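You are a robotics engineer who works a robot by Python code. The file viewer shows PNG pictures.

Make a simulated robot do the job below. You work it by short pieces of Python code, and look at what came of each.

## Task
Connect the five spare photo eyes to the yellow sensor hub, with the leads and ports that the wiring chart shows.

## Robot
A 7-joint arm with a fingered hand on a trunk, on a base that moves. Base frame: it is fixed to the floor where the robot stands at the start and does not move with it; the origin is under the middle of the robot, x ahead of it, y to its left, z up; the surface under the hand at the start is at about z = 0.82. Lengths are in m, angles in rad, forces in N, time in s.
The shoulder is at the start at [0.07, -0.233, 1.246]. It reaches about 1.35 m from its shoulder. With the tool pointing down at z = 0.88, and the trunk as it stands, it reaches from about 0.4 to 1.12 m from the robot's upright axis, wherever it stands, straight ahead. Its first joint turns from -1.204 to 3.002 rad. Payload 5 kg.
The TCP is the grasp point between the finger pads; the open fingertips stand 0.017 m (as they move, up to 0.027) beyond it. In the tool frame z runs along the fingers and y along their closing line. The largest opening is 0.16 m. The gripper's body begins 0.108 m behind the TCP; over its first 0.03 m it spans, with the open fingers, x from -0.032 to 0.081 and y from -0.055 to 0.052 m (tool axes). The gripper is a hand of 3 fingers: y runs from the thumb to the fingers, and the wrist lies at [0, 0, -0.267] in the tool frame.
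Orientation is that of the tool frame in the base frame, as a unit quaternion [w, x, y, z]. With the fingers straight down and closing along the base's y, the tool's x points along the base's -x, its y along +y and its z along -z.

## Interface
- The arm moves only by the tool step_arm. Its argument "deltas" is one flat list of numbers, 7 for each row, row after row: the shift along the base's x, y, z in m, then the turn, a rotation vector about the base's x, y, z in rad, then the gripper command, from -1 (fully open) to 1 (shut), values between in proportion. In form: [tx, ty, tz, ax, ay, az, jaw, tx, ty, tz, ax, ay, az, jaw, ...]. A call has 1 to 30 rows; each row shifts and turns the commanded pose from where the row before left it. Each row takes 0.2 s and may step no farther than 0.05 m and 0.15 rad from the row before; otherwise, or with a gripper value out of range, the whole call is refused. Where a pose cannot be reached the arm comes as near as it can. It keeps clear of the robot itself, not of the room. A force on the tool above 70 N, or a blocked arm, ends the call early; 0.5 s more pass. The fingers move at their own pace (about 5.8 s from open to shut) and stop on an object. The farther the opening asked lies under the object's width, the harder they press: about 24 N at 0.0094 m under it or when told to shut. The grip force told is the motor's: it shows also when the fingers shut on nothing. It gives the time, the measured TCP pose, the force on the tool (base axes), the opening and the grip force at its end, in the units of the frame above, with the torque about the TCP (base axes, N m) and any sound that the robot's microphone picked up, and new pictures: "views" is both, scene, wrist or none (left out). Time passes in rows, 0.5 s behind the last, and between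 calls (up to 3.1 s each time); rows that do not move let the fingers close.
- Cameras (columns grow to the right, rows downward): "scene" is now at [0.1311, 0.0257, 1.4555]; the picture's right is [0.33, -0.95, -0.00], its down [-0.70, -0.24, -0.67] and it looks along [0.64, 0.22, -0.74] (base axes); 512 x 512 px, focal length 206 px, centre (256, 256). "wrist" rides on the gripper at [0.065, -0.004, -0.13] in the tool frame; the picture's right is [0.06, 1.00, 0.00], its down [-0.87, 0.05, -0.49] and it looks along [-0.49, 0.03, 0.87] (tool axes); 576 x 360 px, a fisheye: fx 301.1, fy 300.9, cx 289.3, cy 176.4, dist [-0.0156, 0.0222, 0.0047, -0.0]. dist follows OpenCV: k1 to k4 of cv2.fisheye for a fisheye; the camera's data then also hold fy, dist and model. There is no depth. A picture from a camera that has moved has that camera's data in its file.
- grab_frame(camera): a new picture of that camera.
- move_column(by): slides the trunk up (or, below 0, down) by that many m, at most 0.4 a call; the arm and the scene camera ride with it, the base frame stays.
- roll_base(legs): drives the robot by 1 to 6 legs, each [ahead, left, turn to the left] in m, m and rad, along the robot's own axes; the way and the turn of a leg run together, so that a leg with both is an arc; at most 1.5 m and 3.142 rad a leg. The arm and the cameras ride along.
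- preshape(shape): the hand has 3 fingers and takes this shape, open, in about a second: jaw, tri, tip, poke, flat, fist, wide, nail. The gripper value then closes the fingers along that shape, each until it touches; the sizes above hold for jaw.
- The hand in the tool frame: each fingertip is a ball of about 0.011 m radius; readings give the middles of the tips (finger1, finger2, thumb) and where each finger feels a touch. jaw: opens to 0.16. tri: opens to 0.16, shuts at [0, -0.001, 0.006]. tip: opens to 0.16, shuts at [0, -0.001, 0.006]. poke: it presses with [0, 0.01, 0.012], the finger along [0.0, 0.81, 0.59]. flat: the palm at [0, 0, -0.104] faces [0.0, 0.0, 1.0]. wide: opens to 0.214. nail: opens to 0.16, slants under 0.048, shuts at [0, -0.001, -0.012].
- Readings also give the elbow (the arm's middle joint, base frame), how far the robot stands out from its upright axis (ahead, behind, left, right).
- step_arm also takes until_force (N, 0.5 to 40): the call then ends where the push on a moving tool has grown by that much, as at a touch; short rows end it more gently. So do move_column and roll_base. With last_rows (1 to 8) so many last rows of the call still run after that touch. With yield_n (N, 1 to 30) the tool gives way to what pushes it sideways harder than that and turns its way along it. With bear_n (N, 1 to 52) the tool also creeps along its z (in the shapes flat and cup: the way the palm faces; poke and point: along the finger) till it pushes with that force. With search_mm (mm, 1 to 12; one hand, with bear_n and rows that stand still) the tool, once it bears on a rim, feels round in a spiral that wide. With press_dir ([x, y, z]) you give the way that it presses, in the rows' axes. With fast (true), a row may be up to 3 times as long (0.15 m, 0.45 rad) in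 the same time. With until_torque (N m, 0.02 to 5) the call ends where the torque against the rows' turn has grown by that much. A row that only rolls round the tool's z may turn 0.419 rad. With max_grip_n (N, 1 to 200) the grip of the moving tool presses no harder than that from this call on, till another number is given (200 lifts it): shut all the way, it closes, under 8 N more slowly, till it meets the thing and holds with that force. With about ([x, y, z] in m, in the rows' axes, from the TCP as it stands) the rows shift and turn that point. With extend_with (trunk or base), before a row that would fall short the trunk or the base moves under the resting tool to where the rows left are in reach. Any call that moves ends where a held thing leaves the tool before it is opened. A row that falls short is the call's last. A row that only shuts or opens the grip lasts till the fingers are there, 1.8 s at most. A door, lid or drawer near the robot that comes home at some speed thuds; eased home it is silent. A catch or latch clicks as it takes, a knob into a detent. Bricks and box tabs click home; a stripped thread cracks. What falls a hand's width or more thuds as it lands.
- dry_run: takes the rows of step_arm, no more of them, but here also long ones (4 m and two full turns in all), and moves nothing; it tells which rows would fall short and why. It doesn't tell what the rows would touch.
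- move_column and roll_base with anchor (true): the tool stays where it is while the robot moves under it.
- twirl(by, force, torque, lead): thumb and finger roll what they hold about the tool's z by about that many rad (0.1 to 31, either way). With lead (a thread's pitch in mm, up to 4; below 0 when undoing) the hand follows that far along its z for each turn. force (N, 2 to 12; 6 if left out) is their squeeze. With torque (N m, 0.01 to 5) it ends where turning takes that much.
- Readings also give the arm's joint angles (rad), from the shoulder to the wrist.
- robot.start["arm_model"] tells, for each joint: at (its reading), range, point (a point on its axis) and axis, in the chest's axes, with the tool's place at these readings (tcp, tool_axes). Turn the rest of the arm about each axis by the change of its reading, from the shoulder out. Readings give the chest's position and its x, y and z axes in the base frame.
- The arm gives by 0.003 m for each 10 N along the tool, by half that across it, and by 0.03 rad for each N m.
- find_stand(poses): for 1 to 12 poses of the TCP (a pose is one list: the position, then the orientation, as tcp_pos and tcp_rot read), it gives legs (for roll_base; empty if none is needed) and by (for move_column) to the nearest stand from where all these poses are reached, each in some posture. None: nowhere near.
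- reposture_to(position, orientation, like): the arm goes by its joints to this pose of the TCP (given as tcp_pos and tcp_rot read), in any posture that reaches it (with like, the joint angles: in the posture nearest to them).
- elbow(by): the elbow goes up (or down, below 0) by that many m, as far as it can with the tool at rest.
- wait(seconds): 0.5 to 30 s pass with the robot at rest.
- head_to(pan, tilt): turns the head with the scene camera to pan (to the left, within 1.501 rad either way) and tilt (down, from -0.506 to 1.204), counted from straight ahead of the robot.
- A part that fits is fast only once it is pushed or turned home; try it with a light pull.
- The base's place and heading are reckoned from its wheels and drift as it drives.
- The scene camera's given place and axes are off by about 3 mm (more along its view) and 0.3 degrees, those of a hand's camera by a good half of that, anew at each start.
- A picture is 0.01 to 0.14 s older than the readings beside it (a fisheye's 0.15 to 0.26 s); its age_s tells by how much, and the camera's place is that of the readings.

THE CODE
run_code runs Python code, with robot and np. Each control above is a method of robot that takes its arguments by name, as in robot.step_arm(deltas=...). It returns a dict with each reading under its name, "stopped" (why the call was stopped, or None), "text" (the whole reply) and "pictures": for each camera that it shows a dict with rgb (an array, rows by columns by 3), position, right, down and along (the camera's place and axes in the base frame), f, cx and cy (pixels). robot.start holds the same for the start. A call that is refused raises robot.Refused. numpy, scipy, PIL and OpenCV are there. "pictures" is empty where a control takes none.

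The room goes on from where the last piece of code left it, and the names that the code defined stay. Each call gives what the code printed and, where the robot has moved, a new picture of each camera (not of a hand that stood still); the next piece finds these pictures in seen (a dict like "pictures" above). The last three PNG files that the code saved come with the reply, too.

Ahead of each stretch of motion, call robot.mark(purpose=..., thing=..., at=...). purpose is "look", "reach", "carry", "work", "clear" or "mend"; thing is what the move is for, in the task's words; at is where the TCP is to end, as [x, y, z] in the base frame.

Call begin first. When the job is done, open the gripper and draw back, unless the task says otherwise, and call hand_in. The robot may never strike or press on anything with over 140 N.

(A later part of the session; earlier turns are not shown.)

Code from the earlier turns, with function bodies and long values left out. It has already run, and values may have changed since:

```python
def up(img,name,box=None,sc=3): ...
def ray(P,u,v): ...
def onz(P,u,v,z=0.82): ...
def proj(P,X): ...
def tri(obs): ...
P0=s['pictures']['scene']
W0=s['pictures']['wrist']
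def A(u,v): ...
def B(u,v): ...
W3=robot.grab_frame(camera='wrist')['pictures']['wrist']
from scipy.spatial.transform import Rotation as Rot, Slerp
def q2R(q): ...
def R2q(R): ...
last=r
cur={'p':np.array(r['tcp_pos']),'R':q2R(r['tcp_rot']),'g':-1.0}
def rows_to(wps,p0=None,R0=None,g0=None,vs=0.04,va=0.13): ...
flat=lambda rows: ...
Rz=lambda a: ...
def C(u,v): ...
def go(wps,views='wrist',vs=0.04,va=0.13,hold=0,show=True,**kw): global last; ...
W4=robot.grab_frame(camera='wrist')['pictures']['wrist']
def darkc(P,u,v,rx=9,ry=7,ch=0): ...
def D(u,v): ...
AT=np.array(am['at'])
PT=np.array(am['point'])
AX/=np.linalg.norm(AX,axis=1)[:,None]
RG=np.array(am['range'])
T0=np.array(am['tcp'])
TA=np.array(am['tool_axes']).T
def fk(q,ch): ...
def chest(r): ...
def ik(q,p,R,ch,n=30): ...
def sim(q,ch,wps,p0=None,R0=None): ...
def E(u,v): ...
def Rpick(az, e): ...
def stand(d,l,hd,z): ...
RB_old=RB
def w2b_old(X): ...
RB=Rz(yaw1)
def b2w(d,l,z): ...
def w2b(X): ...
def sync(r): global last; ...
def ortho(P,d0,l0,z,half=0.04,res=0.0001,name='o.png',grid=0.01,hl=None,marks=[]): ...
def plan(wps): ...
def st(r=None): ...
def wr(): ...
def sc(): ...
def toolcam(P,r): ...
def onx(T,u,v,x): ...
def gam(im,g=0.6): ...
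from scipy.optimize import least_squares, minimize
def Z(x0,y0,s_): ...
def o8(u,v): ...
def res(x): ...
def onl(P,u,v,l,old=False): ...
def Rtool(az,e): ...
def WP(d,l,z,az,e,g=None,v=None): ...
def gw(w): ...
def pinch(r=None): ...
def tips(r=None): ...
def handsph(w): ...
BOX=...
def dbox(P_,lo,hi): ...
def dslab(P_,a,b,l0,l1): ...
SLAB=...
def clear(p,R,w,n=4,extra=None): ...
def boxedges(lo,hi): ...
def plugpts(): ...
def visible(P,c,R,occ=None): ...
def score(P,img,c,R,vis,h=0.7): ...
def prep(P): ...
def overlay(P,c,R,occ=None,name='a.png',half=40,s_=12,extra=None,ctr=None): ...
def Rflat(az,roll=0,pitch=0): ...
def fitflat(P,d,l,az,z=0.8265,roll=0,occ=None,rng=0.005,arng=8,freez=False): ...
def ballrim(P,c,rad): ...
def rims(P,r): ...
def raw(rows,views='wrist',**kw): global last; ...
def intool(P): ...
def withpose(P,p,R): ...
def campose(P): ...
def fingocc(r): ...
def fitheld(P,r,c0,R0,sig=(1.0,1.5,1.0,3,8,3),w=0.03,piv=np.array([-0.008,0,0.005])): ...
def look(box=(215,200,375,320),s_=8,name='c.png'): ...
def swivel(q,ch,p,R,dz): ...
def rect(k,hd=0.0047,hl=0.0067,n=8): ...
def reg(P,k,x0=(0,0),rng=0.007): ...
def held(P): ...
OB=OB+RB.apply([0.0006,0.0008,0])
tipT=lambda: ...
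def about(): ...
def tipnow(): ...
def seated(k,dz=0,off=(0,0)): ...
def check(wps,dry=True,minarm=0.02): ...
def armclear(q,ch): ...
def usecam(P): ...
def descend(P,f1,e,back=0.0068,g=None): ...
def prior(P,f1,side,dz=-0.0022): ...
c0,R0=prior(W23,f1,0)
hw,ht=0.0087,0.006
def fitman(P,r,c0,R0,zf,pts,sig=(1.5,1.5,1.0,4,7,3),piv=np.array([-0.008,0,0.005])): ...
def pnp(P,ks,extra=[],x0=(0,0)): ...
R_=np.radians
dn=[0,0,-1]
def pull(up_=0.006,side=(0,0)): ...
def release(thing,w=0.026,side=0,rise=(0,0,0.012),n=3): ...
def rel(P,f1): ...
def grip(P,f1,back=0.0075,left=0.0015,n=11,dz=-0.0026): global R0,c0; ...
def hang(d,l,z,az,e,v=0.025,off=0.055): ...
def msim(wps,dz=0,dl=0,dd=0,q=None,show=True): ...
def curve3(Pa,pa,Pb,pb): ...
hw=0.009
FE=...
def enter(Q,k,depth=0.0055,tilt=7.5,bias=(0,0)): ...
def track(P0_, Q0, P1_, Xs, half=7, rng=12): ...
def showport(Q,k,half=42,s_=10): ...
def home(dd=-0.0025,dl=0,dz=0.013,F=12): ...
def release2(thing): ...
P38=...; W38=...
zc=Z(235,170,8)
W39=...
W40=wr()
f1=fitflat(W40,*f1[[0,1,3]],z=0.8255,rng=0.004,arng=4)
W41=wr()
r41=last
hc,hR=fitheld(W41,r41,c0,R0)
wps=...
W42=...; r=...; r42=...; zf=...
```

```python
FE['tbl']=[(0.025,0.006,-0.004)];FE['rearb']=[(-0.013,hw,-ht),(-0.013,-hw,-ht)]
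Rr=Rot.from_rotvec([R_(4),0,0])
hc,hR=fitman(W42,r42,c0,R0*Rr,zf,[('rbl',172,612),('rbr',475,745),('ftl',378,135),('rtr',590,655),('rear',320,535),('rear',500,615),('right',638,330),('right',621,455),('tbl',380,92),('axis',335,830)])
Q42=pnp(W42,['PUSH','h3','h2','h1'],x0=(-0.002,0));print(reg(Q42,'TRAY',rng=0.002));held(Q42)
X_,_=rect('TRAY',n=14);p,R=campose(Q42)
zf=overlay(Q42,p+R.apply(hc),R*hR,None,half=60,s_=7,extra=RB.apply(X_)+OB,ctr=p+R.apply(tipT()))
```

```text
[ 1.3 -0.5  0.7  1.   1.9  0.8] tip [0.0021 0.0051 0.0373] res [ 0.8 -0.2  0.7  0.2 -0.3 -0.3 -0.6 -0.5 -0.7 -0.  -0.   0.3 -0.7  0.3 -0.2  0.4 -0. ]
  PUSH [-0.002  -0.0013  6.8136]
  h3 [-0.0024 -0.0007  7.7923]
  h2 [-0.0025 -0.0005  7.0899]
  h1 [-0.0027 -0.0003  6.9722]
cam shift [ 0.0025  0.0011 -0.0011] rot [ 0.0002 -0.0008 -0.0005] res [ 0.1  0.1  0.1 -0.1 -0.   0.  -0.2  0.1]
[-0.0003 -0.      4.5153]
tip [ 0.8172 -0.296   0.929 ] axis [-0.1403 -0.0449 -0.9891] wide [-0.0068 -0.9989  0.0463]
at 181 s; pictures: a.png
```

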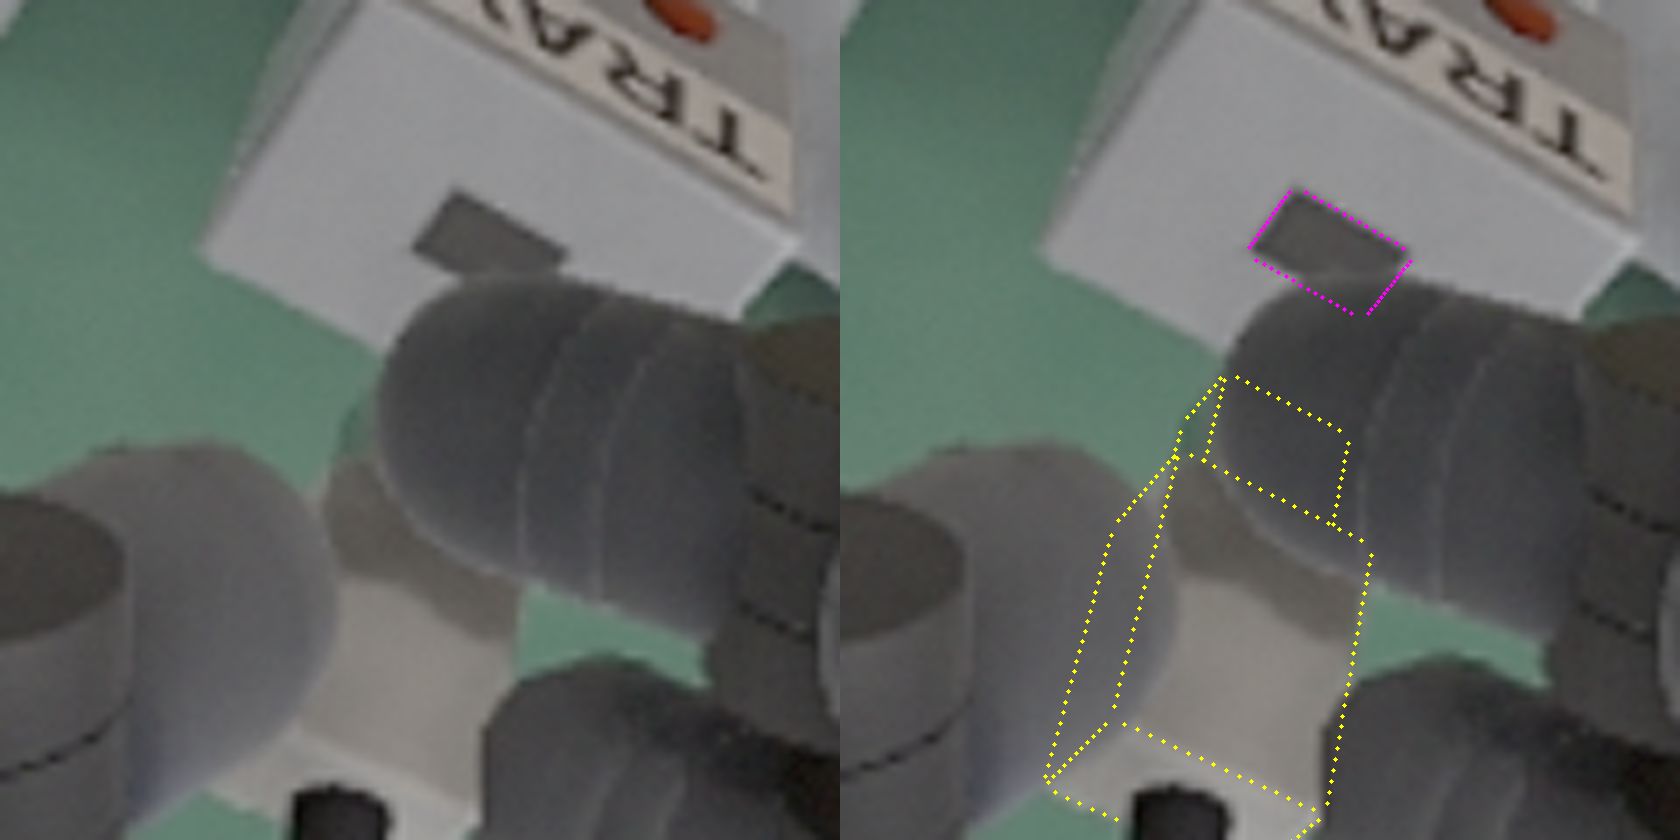

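```python
robot.mark(purpose="work", thing="white lead's plug into photo eye TRAY", at=list(b2w(0.80,-0.299,0.922)))
r=enter(Q42,'TRAY',bias=(0.0,-0.0003))
W43=wr();Q=pnp(W43,['PUSH','h3','h2','h1'],x0=(-0.002,0));zf=showport(Q,'TRAY')
```

```text
tip [ 0.8172 -0.296   0.929 ] axis [-0.1403 -0.0449 -0.9891] wide [-0.0068 -0.9989  0.0463]
shift [-0.001   0.002  -0.0227] turn [ 1.8021 -0.5648  0.312 ]
wrist_force: [0.6, 0.3, 1.0] | moment: [0.03, 0.04, 0.01] | width: 0.0132 | finger_force: 10.6 | fingertips: [[0.0147, 0.0086, 0.0031], [-0.0145, 0.0191, 0.0055], [0.0008, -0.0142, 0.0034]] | touch: [-, [-0.0116, 0.0104, 0.0064], [-0.004, -0.0058, 0.0047]] | joint angles: [1.681, 1.4, -2.073, 1.84, -0.838, -0.178, -0.087]
pinch [ 0.8135 -0.2978  0.9329] Fb [0.6456 0.1823 1.    ]
tip - port [-0.0028 -0.0009 -0.0022]
  PUSH [-0.0006 -0.0018  6.5919]
  h3 [-0.001  -0.0013  7.2197]
  h2 [-0.0011 -0.001   6.6772]
  h1 [-0.0012 -0.0008  6.5387]
cam shift [ 0.0012  0.0016 -0.0009] rot [ 0.0001 -0.0002 -0.0001] res [ 0.1  0.1  0.1 -0.1 -0.1 -0.  -0.1  0.1]
tip [ 0.8161 -0.2937  0.8982] axis [-0.1386 -0.013  -0.9903] wide [-0.0087 -0.9999  0.0144]
at 185 s; pictures: scene, wrist, a.png
```

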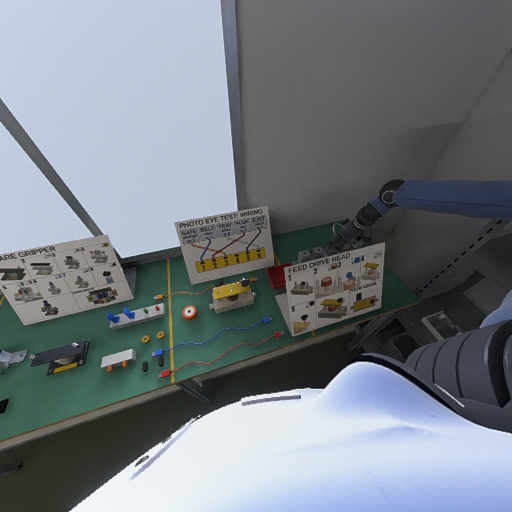

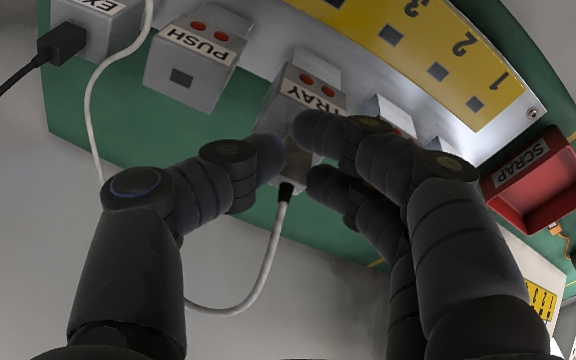

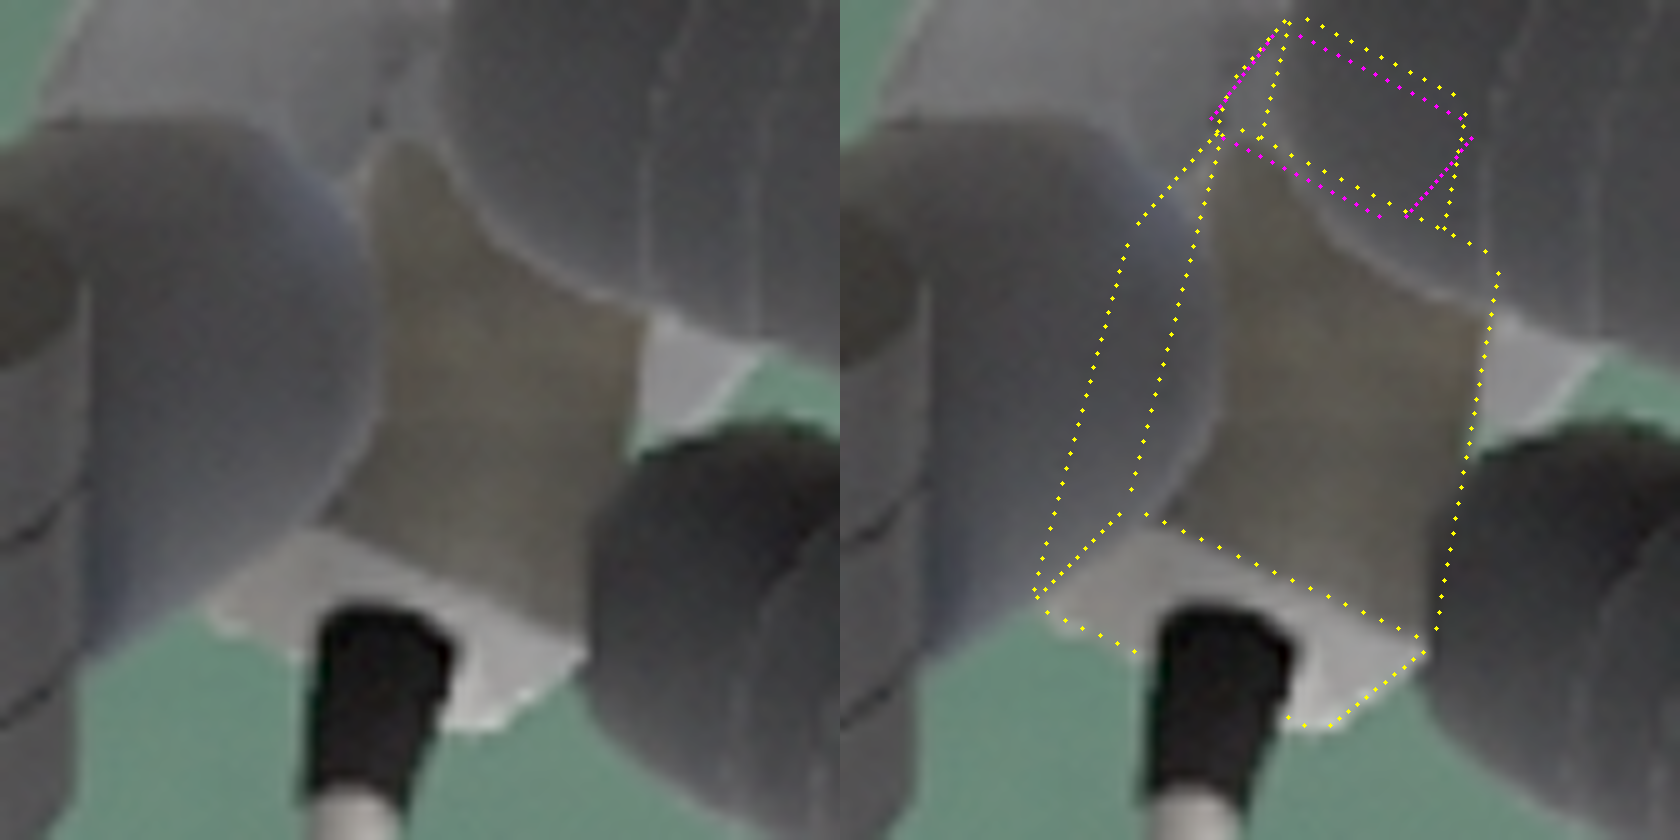

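```python
def sink(dd=0.0006,dl=0.0):
    g=cur['g'];z0=cur['p'][2]
    r=raw([[0,0,0,0,0,0,g]]*2+[[dd/3,dl/3,0,0,0,0,g]]*3+[[0,0,0,0,0,0,g]]*2,bear_n=5,press_dir=dn);print('sank',z0-cur['p'][2]);return r
r=sink()
W43=wr();Q=pnp(W43,['PUSH','h3','h2','h1'],x0=(-0.002,0));zf=showport(Q,'TRAY')
```

```text
wrist_force: [0.6, 0.7, 4.1] | mean force: [-0.11, -0.08, 3.96] | moment: [0.04, -0.06, 0.04] | width: 0.0133 | finger_force: 11.1 | fingertips: [[0.0147, 0.0086, 0.0031], [-0.0145, 0.0191, 0.0055], [0.0008, -0.0142, 0.0034]] | touch: [-, [-0.012, 0.0104, 0.0048], [-0.0037, -0.0063, 0.0033]] | joint angles: [1.676, 1.398, -2.073, 1.834, -0.831, -0.176, -0.091]
pinch [ 0.815  -0.2974  0.9307] Fb [0.7205 0.5752 4.1   ]
sank 0.0021999999999999797
  PUSH [ 0.0011 -0.0011  6.5914]
  h3 [0.0001 0.     6.9915]
  h2 [-0.0001  0.0004  6.5239]
  h1 [-0.0002  0.0011  6.5411]
cam shift [ 0.0004  0.0008 -0.0018] rot [-0.0005 -0.0001 -0.0007] res [ 0.   0.   0.2 -0.2  0.   0.1 -0.3 -0. ]
tip [ 0.8172 -0.2942  0.8955] axis [-0.1376 -0.0119 -0.9904] wide [-0.0078 -0.9999  0.0131]
at 186 s; pictures: scene, wrist, a.png
```

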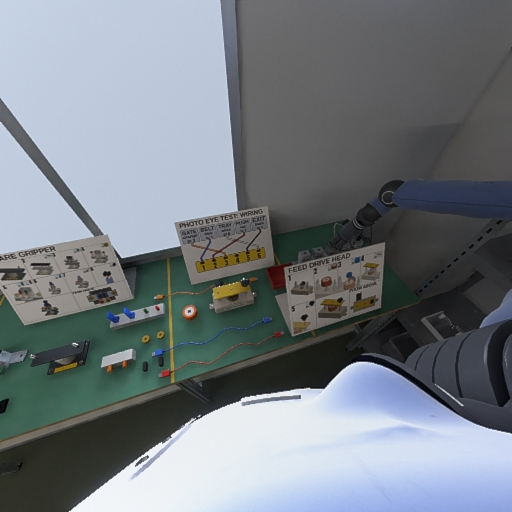

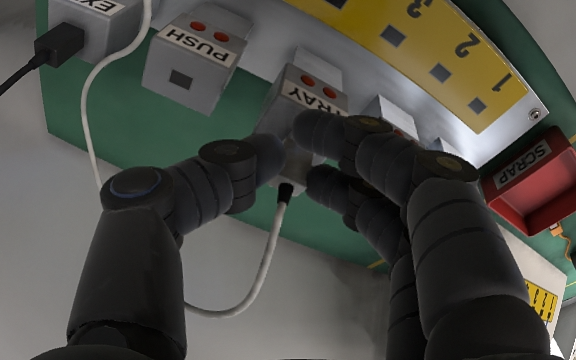

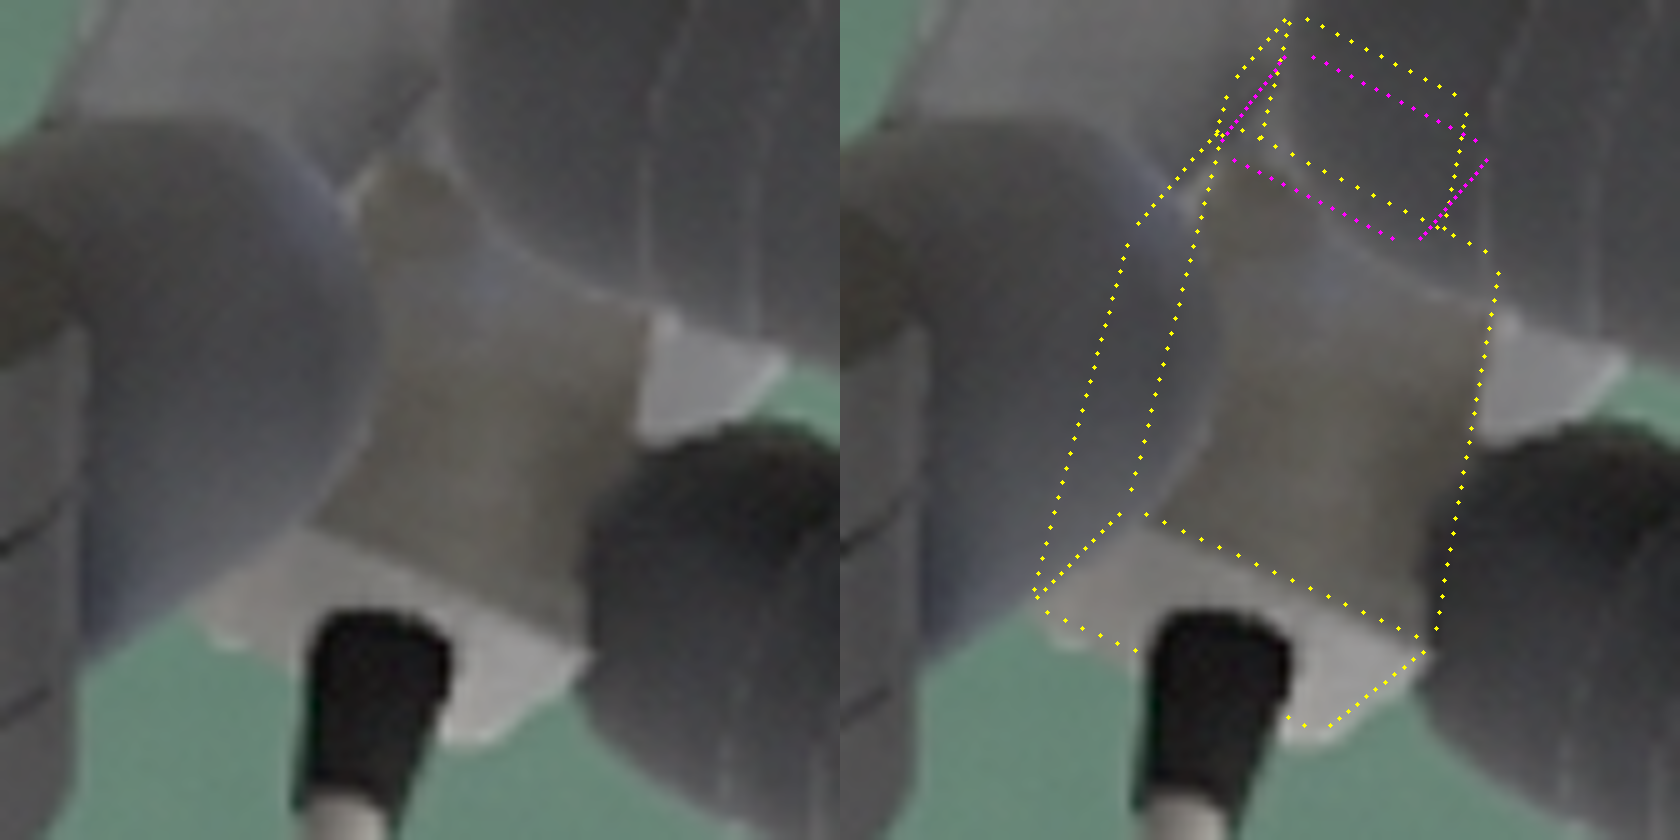

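```python
def home(dd=-0.0025,dl=0,dz=0.013,F=15,n_=13):
    g=cur['g'];n=int(round(dz*1000))
    return raw([[dd/5,dl/5,-0.001,0,0,0,g]]*5+[[0,0,-0.001,0,0,0,g]]*(n-5)+[[0,0,0,0,0,0,g]]*2,until_force=F,max_grip_n=n_)
def autopull(r):
    F=r['mean force'][2] if 'mean force' in r else r['wrist_force'][2]
    return pull(0.0018+F/2100,(0.0006,0))
r=home(-0.0042,0,0.014)
if 'snap' in r['text']:
    r=autopull(r)
W43=wr();Q=pnp(W43,['PUSH','h3','h2','h1'],x0=(-0.002,0));zf=overlay(Q,*seated('TRAY'),None,half=42,s_=10)
```

```text
wrist_force: [-1.2, 1.1, 11.1] | mean force: [-0.66, 0.56, 12.22] | moment: [0.09, -0.1, 0.04] | width: 0.0112 | finger_force: 13.1 | fingertips: [[0.0144, 0.0077, 0.0028], [-0.0152, 0.0168, 0.0057], [0.0002, -0.0144, 0.0039]] | touch: [-, [-0.012, 0.0095, 0.0049], [-0.0036, -0.0053, 0.0036]] | joint angles: [1.653, 1.401, -2.075, 1.833, -0.799, -0.182, -0.103] | heard: snap
pinch [ 0.8099 -0.2973  0.9191] Fb [-0.9727  1.3053 11.1   ]
wrist_force: [0.5, 1.1, -1.7] | mean force: [-0.25, 0.8, -1.71] | moment: [0.01, -0.02, 0.01] | width: 0.0098 | finger_force: 12.9 | fingertips: [[0.0144, 0.0077, 0.0028], [-0.0148, 0.0178, 0.0065], [0.0002, -0.0144, 0.0039]] | touch: [-, [-0.0117, 0.0101, 0.0059], [-0.0053, -0.0066, 0.0048]] | joint angles: [1.656, 1.401, -2.07, 1.836, -0.815, -0.182, -0.096]
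pinch [ 0.8098 -0.2989  0.9213] Fb [ 0.6972  0.9869 -1.7   ]
  PUSH [-0.0004 -0.      6.5479]
  h3 [-0.0014  0.0007  6.627 ]
  h2 [-0.0017  0.001   6.0324]
  h1 [-0.0018  0.0015  6.0791]
cam shift [ 0.0017 -0.0001 -0.0014] rot [ 0.0001 -0.0004 -0.0019] res [-0.  -0.1  0.2 -0.1 -0.   0.1 -0.2  0. ]
at 192 s; pictures: scene, wrist, a.png
```

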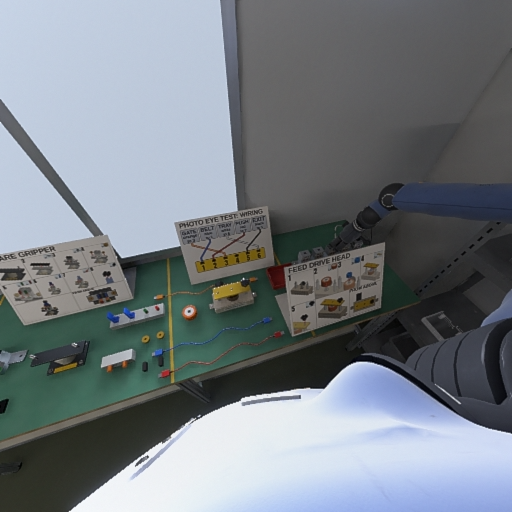

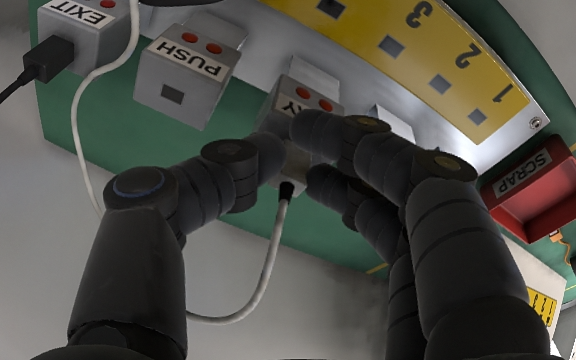

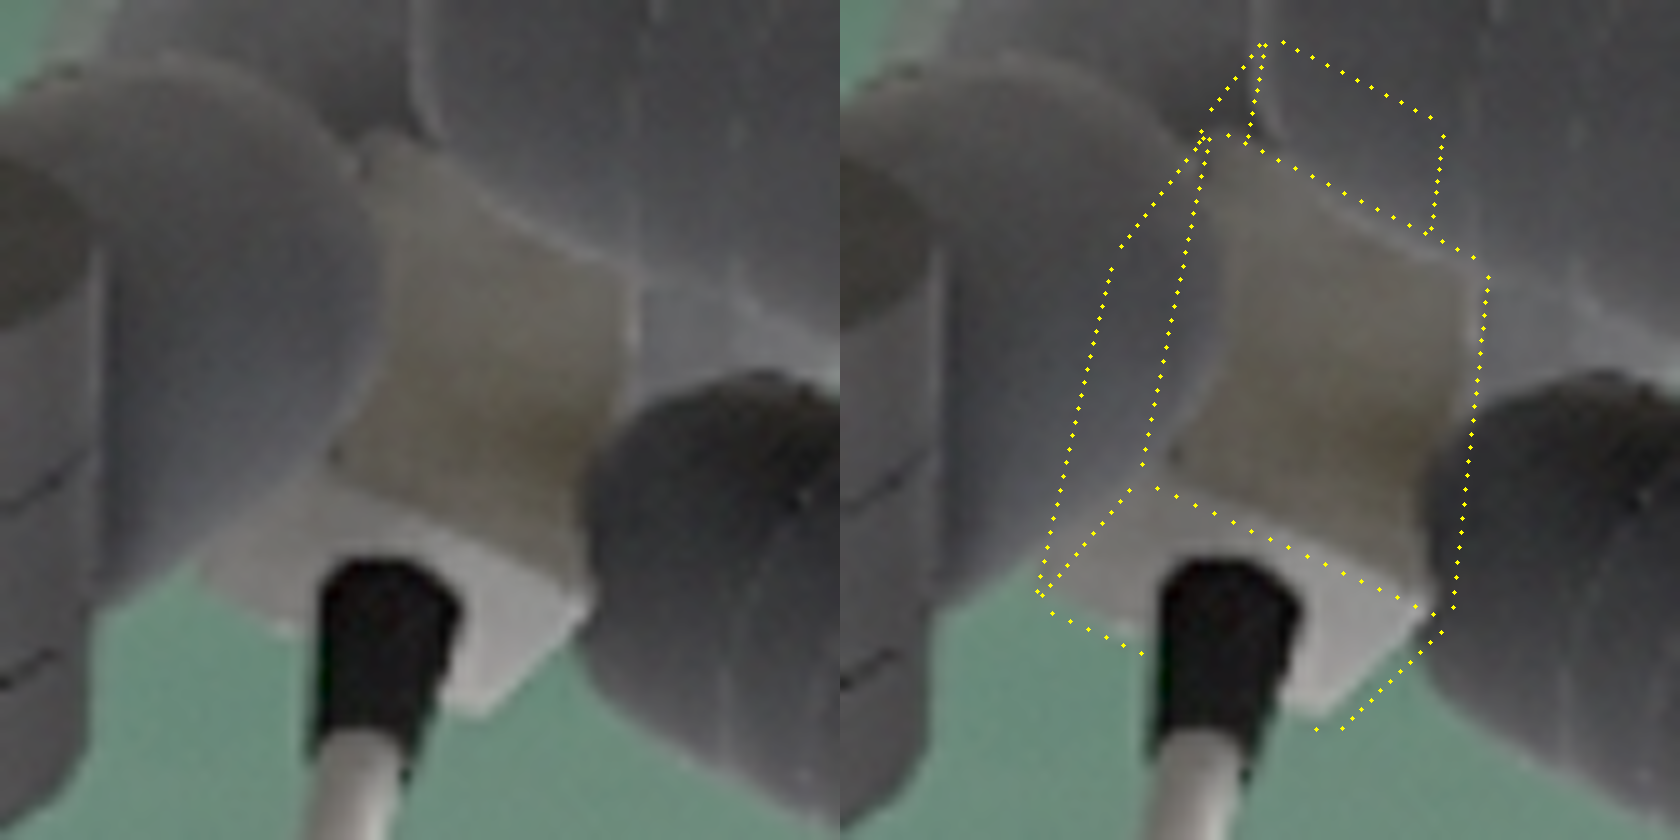

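```python
r=release("white lead's plug in TRAY",rise=(-0.002,0,0.016),n=5)
W44=wr();BOX['plugTRAY']=((0.81,-0.303,0.9),(0.823,-0.285,0.94))
def renew(P):
    Q=dict(P);Q['position']=b2w(*w2b_old(P['position']))
    for k in('right','down','along'):Q[k]=(RB*RB_old.inv()).apply(P[k])
    return Q
W0n,W3n,W4n,P0n=map(renew,(W0,W3,W4,P0))
ortho(W3n,0.70,0.38,0.826,half=0.26,hl=0.42,res=0.0005,grid=0.05,name='a.png')
ortho(W0n,0.60,0.35,0.83,half=0.15,hl=0.33,res=0.0004,grid=0.05,name='b.png')
LP={}
for n,P,x in (('blueL',W0n,(0.575,0.565,90)),('redL',W0n,(0.495,0.545,90)),('blueR',W0n,(0.577,0.137,-90)),('redR',W0n,(0.508,0.114,-90)),('orL',W3n,(0.822,0.565,90)),('orR',W4n,(0.791,0.137,-90))):
    LP[n]=fitflat(P,*x,z=0.8255,rng=0.01);print(n,LP[n])
for n,a,b in (('motor top rear',(W3n,*B(817,385)),(W4n,*B(1227,318))),('plate RL',(W3n,*B(858,340)),(W4n,*B(1347,264))),('plate FL',(W3n,*B(856,280)),(W0n,*B(955,472))),('knob',(W0n,*B(663,585)),(W4n,*B(1232,196))),('base FL',(W3n,*B(853,242)),(W0n,*B(943,385))),('wheel',(W3n,*B(969,262)),(W4n,*B(1393,218)))):
    X_,e=tri([a,b]);print(n,w2b(X_),e)
```

```text
wrist_force: [-0.2, 1.0, -1.0] | moment: [0.0, 0.03, -0.02] | width: 0.0269 | finger_force: 0.1 | fingertips: [[0.0157, 0.0238, 0.0068], [-0.0156, 0.0232, 0.0066], [0.0004, -0.0241, 0.0047]] | joint angles: [1.733, 1.464, -1.967, 1.909, -0.997, -0.161, -0.066]
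pinch [ 0.8019 -0.2982  1.0013] Fb [-0.0091  1.0198 -1.    ]
blueL [ 0.5774  0.5675  0.8255 88.9605  6.4625]
redL [ 0.4966  0.5442  0.8255 90.4247  6.6324]
blueR [  0.5782   0.136    0.8255 -88.7392   6.2068]
redR [  0.5085   0.1125   0.8255 -88.9318   5.8914]
orL [ 0.8251  0.5623  0.8255 84.2992  8.2673]
orR [  0.7914   0.1343   0.8255 -95.7212   8.3771]
motor top rear [0.8087 0.2907 0.8483] [0.0, 0.0]
plate RL [0.7357 0.3206 0.9244] [0.0005, 0.0005]
plate FL [0.6902 0.3245 0.9093] [0.0004, 0.0004]
knob [0.7102 0.19   0.9435] [0.0003, 0.0003]
base FL [0.6729 0.3323 0.855 ] [0.0007, 0.0007]
wheel [0.6993 0.4355 0.8556] [0.0003, 0.0003]
at 194 s; pictures: scene, wrist, a.png, b.png
```

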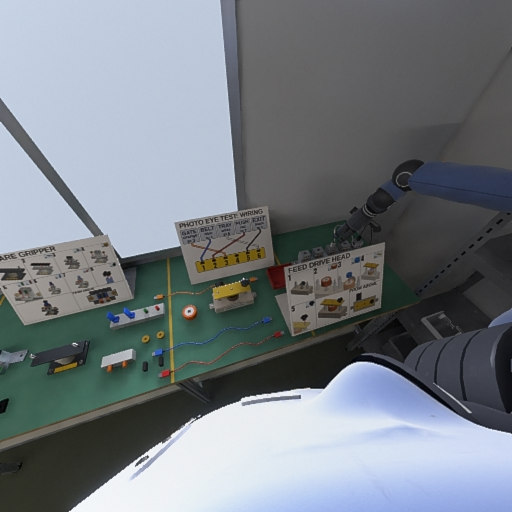

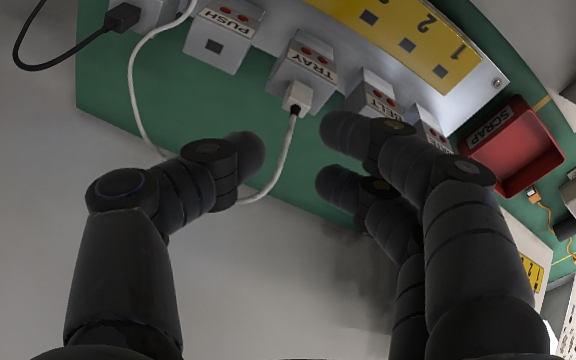

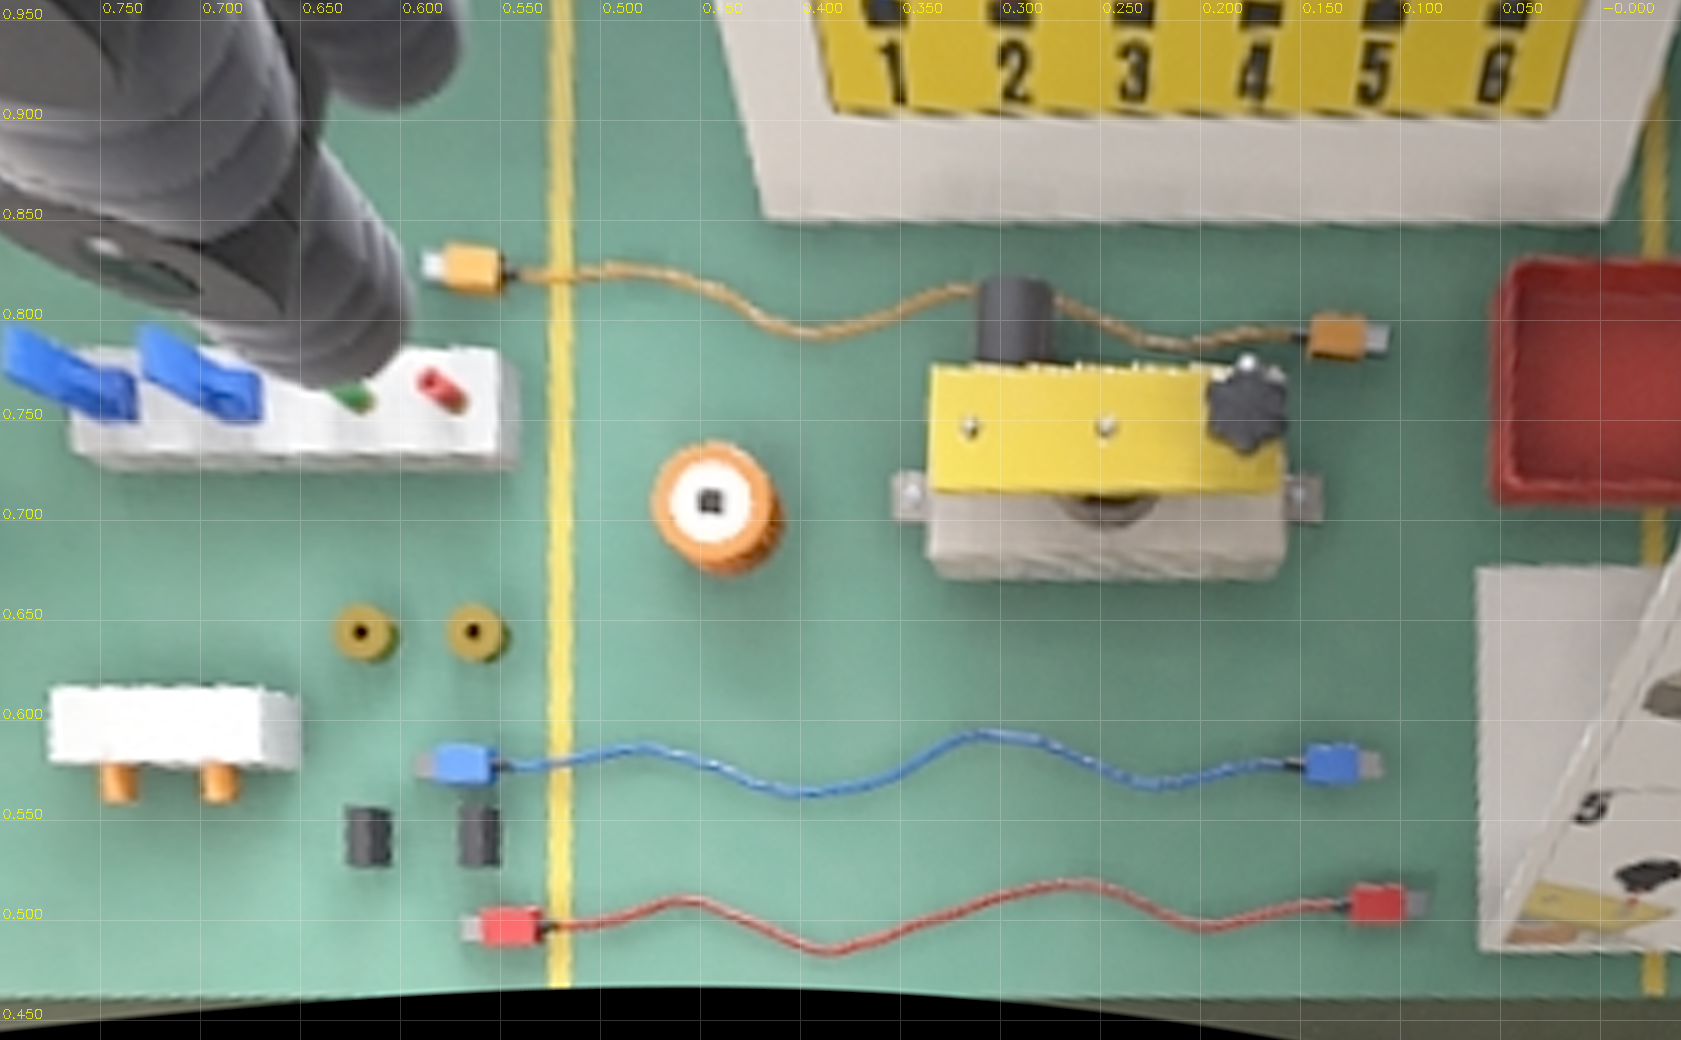

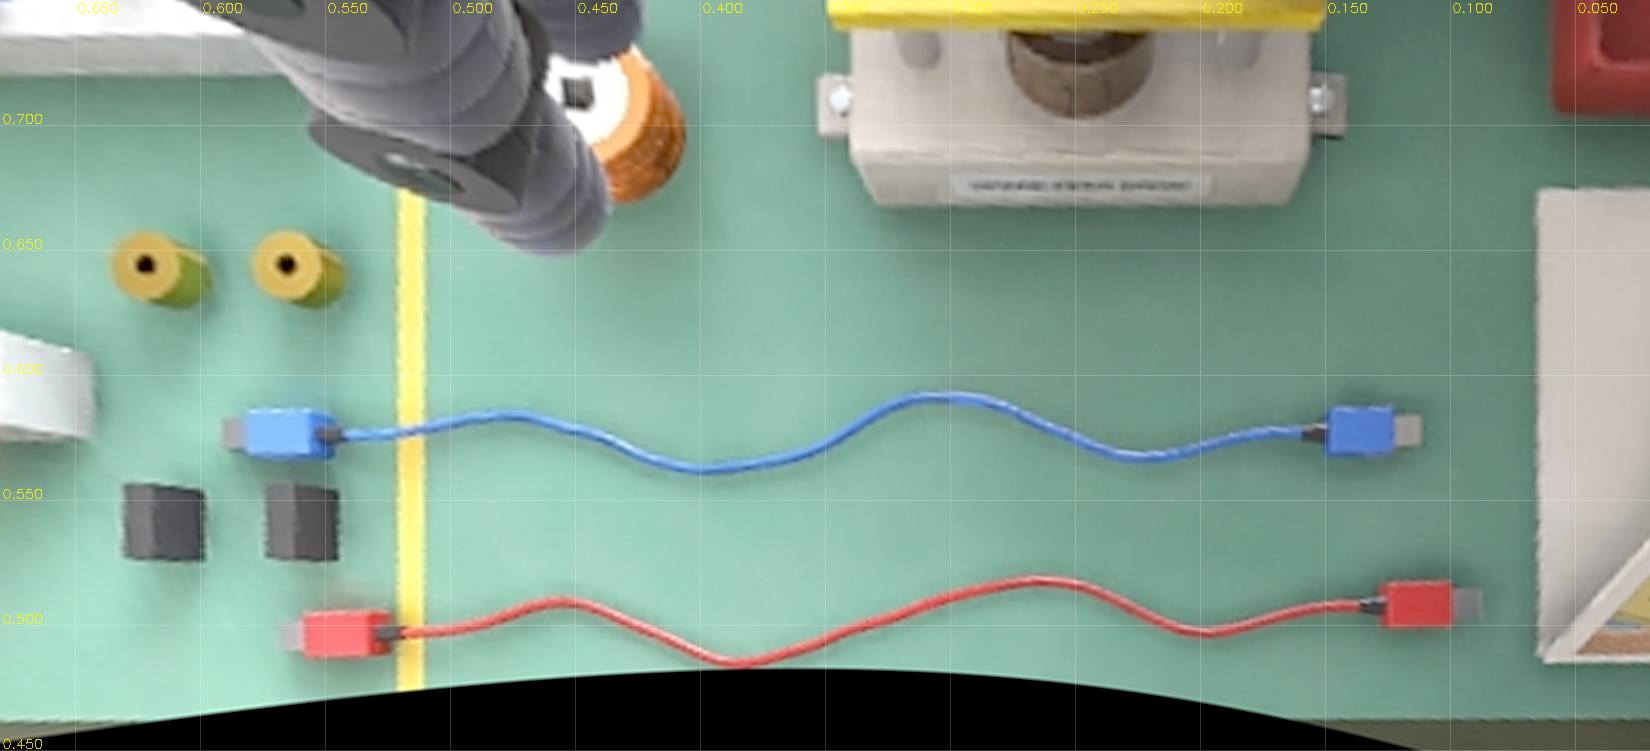

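```python
BOX['fhead']=((0.668,0.138,0.82),(0.745,0.353,0.86));BOX['fhead2']=((0.685,0.165,0.82),(0.74,0.328,0.95));BOX['motor']=((0.745,0.272,0.82),(0.812,0.313,0.872))
BOX['wheel']=((0.67,0.405,0.82),(0.73,0.466,0.857));BOX['blk1']=((0.526,0.545,0.82),(0.557,0.615,0.85));BOX['ring']=((0.626,0.54,0.82),(0.655,0.625,0.84));BOX['holder']=((0.724,0.541,0.82),(0.778,0.75,0.885))
SLAB['chart']=((0.849,0.82),(0.995,1.09),-0.005,0.42)
toblue=[WP(0.80,-0.27,1.13,190,100),WP(0.72,0.0,1.2,225,80),WP(0.60,0.19,1.08,265,55),WP(0.58,0.17,0.93,270,30),WP(0.578,0.143,0.833,271,21)]
print(check(toblue))
def pose(w): return [float(x) for x in w[0]]+[float(x) for x in R2q(w[1])]
allp=[toblue[-1],WP(0.508,0.12,0.833,271,21),WP(0.825,0.555,0.833,84,22),WP(0.741,-0.19,0.877,183,102),WP(0.741,-0.275,0.877,183,102),WP(0.81,-0.37,0.92,183,110),WP(0.95,-0.07,0.833,95,30)]
print(robot.find_stand(poses=[pose(w) for w in allp])['text'])
for dl in (0,0.1,0.2,0.3):
  for dz in (0,0.09):
    print('dl',dl,'dz',dz)
    q=msim(toblue[:-1],dz,dl,show=False);q1=msim(toblue[-1:],dz,dl,q=q);msim([allp[1]],dz,dl,q=q1)
    q=msim([allp[3]],dz,dl);msim([WP(0.9,-0.12,1.0,135,70),allp[6]][1:],dz,dl,q=msim([WP(0.9,-0.12,1.0,135,70)],dz,dl,q=q,show=False))
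```

```text
clear [(-0.0008, 'table', 0), (0.0188, 'fhead', 1), (0.0325, 'fhead2', 1), (0.0474, 'board', 10), (0.0647, 'plugTRAY', 10), (0.0772, 'rack', 42)] ik 0.138 [ 1.67 -0.4  -2.57  2.02 -1.47  0.41  0.19]
would fall short: row 11 (row 11: joint 3, 5 at its end (1 is at the shoulder); short by 0.086 m and 0.14 rad; no clear posture reaches the last pose from here; it does with the base 0.071 m ahead and 0.071 to the left and the trunk moved by -0.3; it does with the tool turned by [0.227, 0.087, -0.087] rad about the base axes; with extend_with the robot looks for a place from which the rows are in reach)
False
legs: [[0.075, 0.075, 0.0]]
by: -0.2
dl 0 dz 0
    [0.58 0.15 0.84] 0.156 [ 1.69 -0.39 -2.54  2.06 -1.47  0.42  0.21] [0.292 0.322 0.63 ]
    [0.51 0.12 0.84] 0.133 [ 1.62 -0.4  -2.54  2.12 -1.47  0.41  0.33] [0.291 0.323 0.63 ]
    [ 0.73 -0.19  0.88] 0.0 [ 1.57  1.28 -2.07  1.99 -0.93 -0.32  0.17] [0.022 0.353 0.101]
    [ 0.95 -0.07  0.84] 0.0 [ 1.17  0.7  -1.69  0.71 -1.17  1.12  1.08] [0.083 0.052 0.301]
dl 0 dz 0.09
    [0.58 0.15 0.84] 0.216 [ 1.6  -0.33 -2.57  2.   -1.47  0.33  0.2 ] [0.281 0.308 0.63 ]
    [0.51 0.12 0.84] 0.189 [ 1.54 -0.38 -2.57  2.05 -1.47  0.36  0.32] [0.302 0.32  0.63 ]
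    [ 0.73 -0.19  0.88] 0.0 [ 1.45  1.21 -2.13  1.88 -0.75 -0.35  0.11] [0.022 0.353 0.116]
    [ 0.95 -0.07  0.84] 0.0 [ 1.1   0.5  -1.96  0.35 -1.03  1.42  1.06] [0.11  0.051 0.403]
dl 0.1 dz 0
    [0.58 0.15 0.84] 0.165 [ 1.52 -0.22 -2.57  2.   -1.47  0.26  0.16] [0.318 0.292 0.73 ]
    [0.51 0.12 0.84] 0.15 [ 1.46 -0.22 -2.57  2.09 -1.47  0.25  0.31] [0.297 0.296 0.73 ]
    [ 0.73 -0.19  0.88] 0.0 [ 1.59  1.39 -2.08  1.87 -0.91 -0.22 -0.03] [0.022 0.361 0.184]
    [ 0.95 -0.07  0.84] 0.0 [ 1.2   0.55 -2.25  0.3  -1.1   1.7   0.97] [0.081 0.045 0.472]
dl 0.1 dz 0.09
    [0.58 0.15 0.84] 0.297 [ 1.62 -0.34 -2.56  2.04 -1.47  0.35  0.23] [0.375 0.308 0.73 ]
    [0.51 0.12 0.84] 0.288 [ 1.57 -0.36 -2.56  2.1  -1.47  0.36  0.35] [0.382 0.314 0.73 ]
    [ 0.73 -0.19  0.88] 0.0 [ 1.46  1.3  -2.14  1.77 -0.72 -0.23 -0.06] [0.022 0.361 0.197]
    [ 0.95 -0.07  0.84] 0.0 [ 1.02  0.5  -2.13  0.13 -0.42  1.69  1.56] [0.068 0.069 0.463]
dl 0.2 dz 0
    [0.58 0.15 0.84] 0.229 [ 1.55 -0.12 -2.57  2.11 -1.47  0.2   0.2 ] [0.363 0.278 0.83 ]
    [0.51 0.12 0.84] 0.205 [ 1.49 -0.13 -2.57  2.21 -1.47  0.2   0.36] [0.346 0.282 0.83 ]
    [ 0.73 -0.19  0.88] 0.0 [ 1.6   1.45 -2.08  1.72 -0.9  -0.11 -0.21] [0.022 0.361 0.277]
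    [ 0.95 -0.07  0.84] 0.018 [ 1.09  0.61 -2.16  0.14 -0.2   1.8   1.78] [0.03  0.069 0.467]
dl 0.2 dz 0.09
    [0.58 0.15 0.84] 0.291 [ 1.47 -0.12 -2.55  2.02 -1.47  0.17  0.18] [0.399 0.283 0.83 ]
    [0.51 0.12 0.84] 0.279 [ 1.43 -0.14 -2.55  2.12 -1.47  0.19  0.34] [0.396 0.289 0.83 ]
    [ 0.73 -0.19  0.88] 0.0 [ 1.47  1.36 -2.14  1.62 -0.7  -0.1  -0.21] [0.022 0.361 0.288]
    [ 0.95 -0.07  0.84] 0.043 [ 0.99  0.63 -2.07  0.18  0.14  1.7   2.04] [0.044 0.099 0.442]
dl 0.3 dz 0
    [0.58 0.15 0.84] 0.278 [ 1.59 -0.04 -2.56  2.2  -1.47  0.16  0.23] [0.42  0.271 0.93 ]
    [0.51 0.12 0.84] 0.271 [ 1.53 -0.06 -2.56  2.31 -1.47  0.17  0.4 ] [0.408 0.274 0.93 ]
    [ 0.73 -0.19  0.88] 0.0 [ 1.6   1.46 -2.08  1.53 -0.89  0.01 -0.37] [0.022 0.361 0.375]
    [ 0.95 -0.07  0.84] 0.165 [ 1.2   0.81 -2.22  0.43 -0.07  1.68  1.86] [0.053 0.116 0.455]
dl 0.3 dz 0.09
    [0.58 0.15 0.84] 0.231 [ 1.22  0.24 -2.57  1.43 -1.47 -0.33 -0.33] [0.234 0.318 0.829]
    [0.51 0.12 0.84] 0.24 [ 1.13  0.31 -2.57  1.44 -1.47 -0.45 -0.26] [0.174 0.355 0.786]
    [ 0.73 -0.19  0.88] 0.0 [ 1.47  1.37 -2.15  1.44 -0.68  0.05 -0.34] [0.022 0.361 0.383]
    [ 0.95 -0.07  0.84] 0.221 [ 1.18  0.74 -2.07  0.52 -1.02  1.32  1.  ] [0.132 0.115 0.54 ]
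at 194 s; pictures: scene, wrist
```

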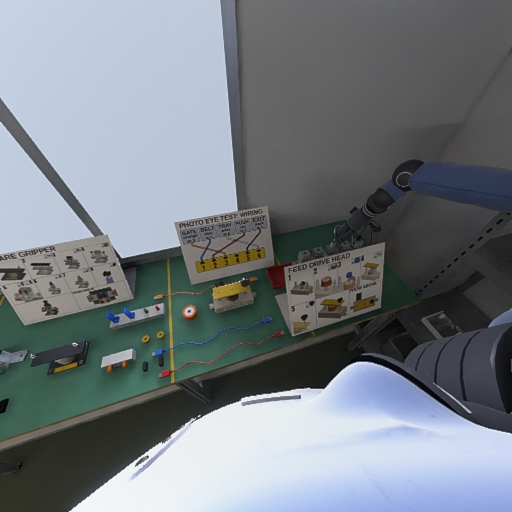

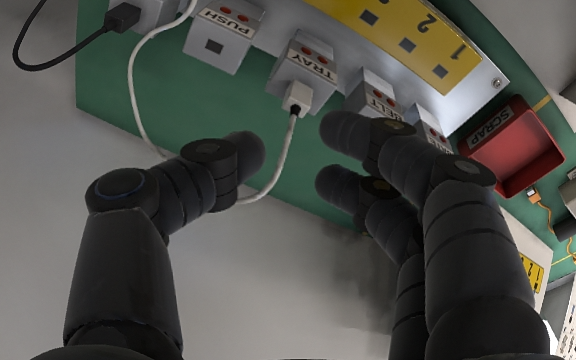

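```python
import time
def rotm(a,t):
    K=np.array([[0,-a[2],a[1]],[a[2],0,-a[0]],[-a[1],a[0],0]]);return np.eye(3)+np.sin(t)*K+(1-np.cos(t))*K@K
def fk(q,ch):
    cp,cR=ch
    R=cR;t=cp;pts=np.empty((7,3));axs=np.empty((7,3))
    for i in range(7):
        pts[i]=R@PT[i]+t;axs[i]=R@AX[i]
        R=R@rotm(AX[i],q[i]-AT[i]);t=pts[i]-R@PT[i]
    return R@T0+t,R@TA,pts,axs
def ikb(w,ch,q0,m=0.03):
    Rw=w[1].as_matrix()
    def f(q):
        t,Rm,_,_=fk(q,ch);return np.r_[t-w[0],0.2*(Rm-Rw)[:,[0,2]].ravel(),0.0003*(q-q0)]
    o=least_squares(f,np.clip(q0,RG[:,0]+m+0.01,RG[:,1]-m-0.01),bounds=(RG[:,0]+m,RG[:,1]-m),max_nfev=60);return o.x,np.linalg.norm(o.fun[:9])
q0=np.array([1.5,0.1,-2.4,1.6,-1.3,-0.3,-0.5]);t0=time.time()
for d_,l_,hd in ((0.12,0.31,0),(0.12,0.31,25),(0.12,0.41,0),(0.12,0.41,25),(0.12,0.41,-20),(0.12,0.6,0),(0.12,0.75,0),(0.12,0.75,-25),(-0.05,0.45,0),(-0.1,0.6,0)):
    for z_ in (1.447,1.30):
        o=[ikb(WP(0.578,0.143,0.833,271,e),stand(d_,l_,hd,z_),q0) for e in (21,28,35)]
        print(d_,l_,hd,z_,[round(x[1],3) for x in o],np.round(o[0][0],2))
print(time.time()-t0)
```

```text
0.12 0.31 0 1.447 [np.float64(0.08), np.float64(0.05), np.float64(0.02)] [ 1.59 -0.27 -2.54  1.92 -1.44  0.23  0.1 ]
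0.12 0.31 0 1.3 [np.float64(0.03), np.float64(0.0), np.float64(0.0)] [ 1.81 -0.37 -2.54  2.06 -1.44  0.43  0.1 ]
0.12 0.31 25 1.447 [np.float64(0.067), np.float64(0.039), np.float64(0.013)] [ 1.48  0.18 -2.54  2.02 -1.44  0.23  0.29]
0.12 0.31 25 1.3 [np.float64(0.038), np.float64(0.014), np.float64(0.0)] [ 1.71  0.08 -2.54  2.27 -1.44  0.4   0.39]
0.12 0.41 0 1.447 [np.float64(0.101), np.float64(0.071), np.float64(0.041)] [ 1.58 -0.04 -2.54  2.   -1.44  0.09  0.05]
0.12 0.41 0 1.3 [np.float64(0.056), np.float64(0.03), np.float64(0.003)] [ 1.82 -0.21 -2.54  2.22 -1.44  0.27  0.16]
0.12 0.41 25 1.447 [np.float64(0.095), np.float64(0.069), np.float64(0.045)] [ 1.45  0.41 -2.54  2.07 -1.44  0.1   0.24]
0.12 0.41 25 1.3 [np.float64(0.082), np.float64(0.063), np.float64(0.046)] [ 1.71  0.25 -2.54  2.41 -1.44  0.27  0.46]
0.12 0.41 -20 1.447 [np.float64(0.096), np.float64(0.065), np.float64(0.034)] [ 1.64 -0.37 -2.54  1.9  -1.44  0.03 -0.13]
0.12 0.41 -20 1.3 [np.float64(0.075), np.float64(0.044), np.float64(0.013)] [ 1.87 -0.37 -2.48  2.07 -1.44  0.15 -0.12]
0.12 0.6 0 1.447 [np.float64(0.138), np.float64(0.107), np.float64(0.076)] [ 1.54  0.49 -2.54  1.99 -1.44 -0.34 -0.33]
0.12 0.6 0 1.3 [np.float64(0.151), np.float64(0.124), np.float64(0.097)] [ 1.88  0.31 -2.54  2.32 -1.44  0.01 -0.08]
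0.12 0.75 0 1.447 [np.float64(0.114), np.float64(0.087), np.float64(0.058)] [ 1.49  0.91 -2.54  2.   -1.44 -0.96 -0.69]
0.12 0.75 0 1.3 [np.float64(0.136), np.float64(0.118), np.float64(0.099)] [ 1.81  1.39 -2.54  2.35 -1.44 -1.32 -1.15]
0.12 0.75 -25 1.447 [np.float64(0.095), np.float64(0.065), np.float64(0.035)] [ 1.55  0.31 -2.54  1.83 -1.44 -0.74 -0.72]
0.12 0.75 -25 1.3 [np.float64(0.103), np.float64(0.073), np.float64(0.042)] [ 1.85  0.33 -2.54  2.07 -1.44 -0.55 -0.72]
-0.05 0.45 0 1.447 [np.float64(0.104), np.float64(0.071), np.float64(0.039)] [ 1.6   0.13 -2.54  1.74 -1.44 -0.15 -0.39]
-0.05 0.45 0 1.3 [np.float64(0.099), np.float64(0.068), np.float64(0.036)] [ 1.88  0.08 -2.54  1.99 -1.44  0.02 -0.31]
-0.1 0.6 0 1.447 [np.float64(0.09), np.float64(0.06), np.float64(0.029)] [ 1.55  0.37 -2.54  1.63 -1.44 -0.42 -0.64]
-0.1 0.6 0 1.3 [np.float64(0.112), np.float64(0.082), np.float64(0.052)] [ 1.84  0.46 -2.54  1.89 -1.44 -0.35 -0.69]
0.8925642967224121
at 194 s; pictures: none, as the robot has not moved
```

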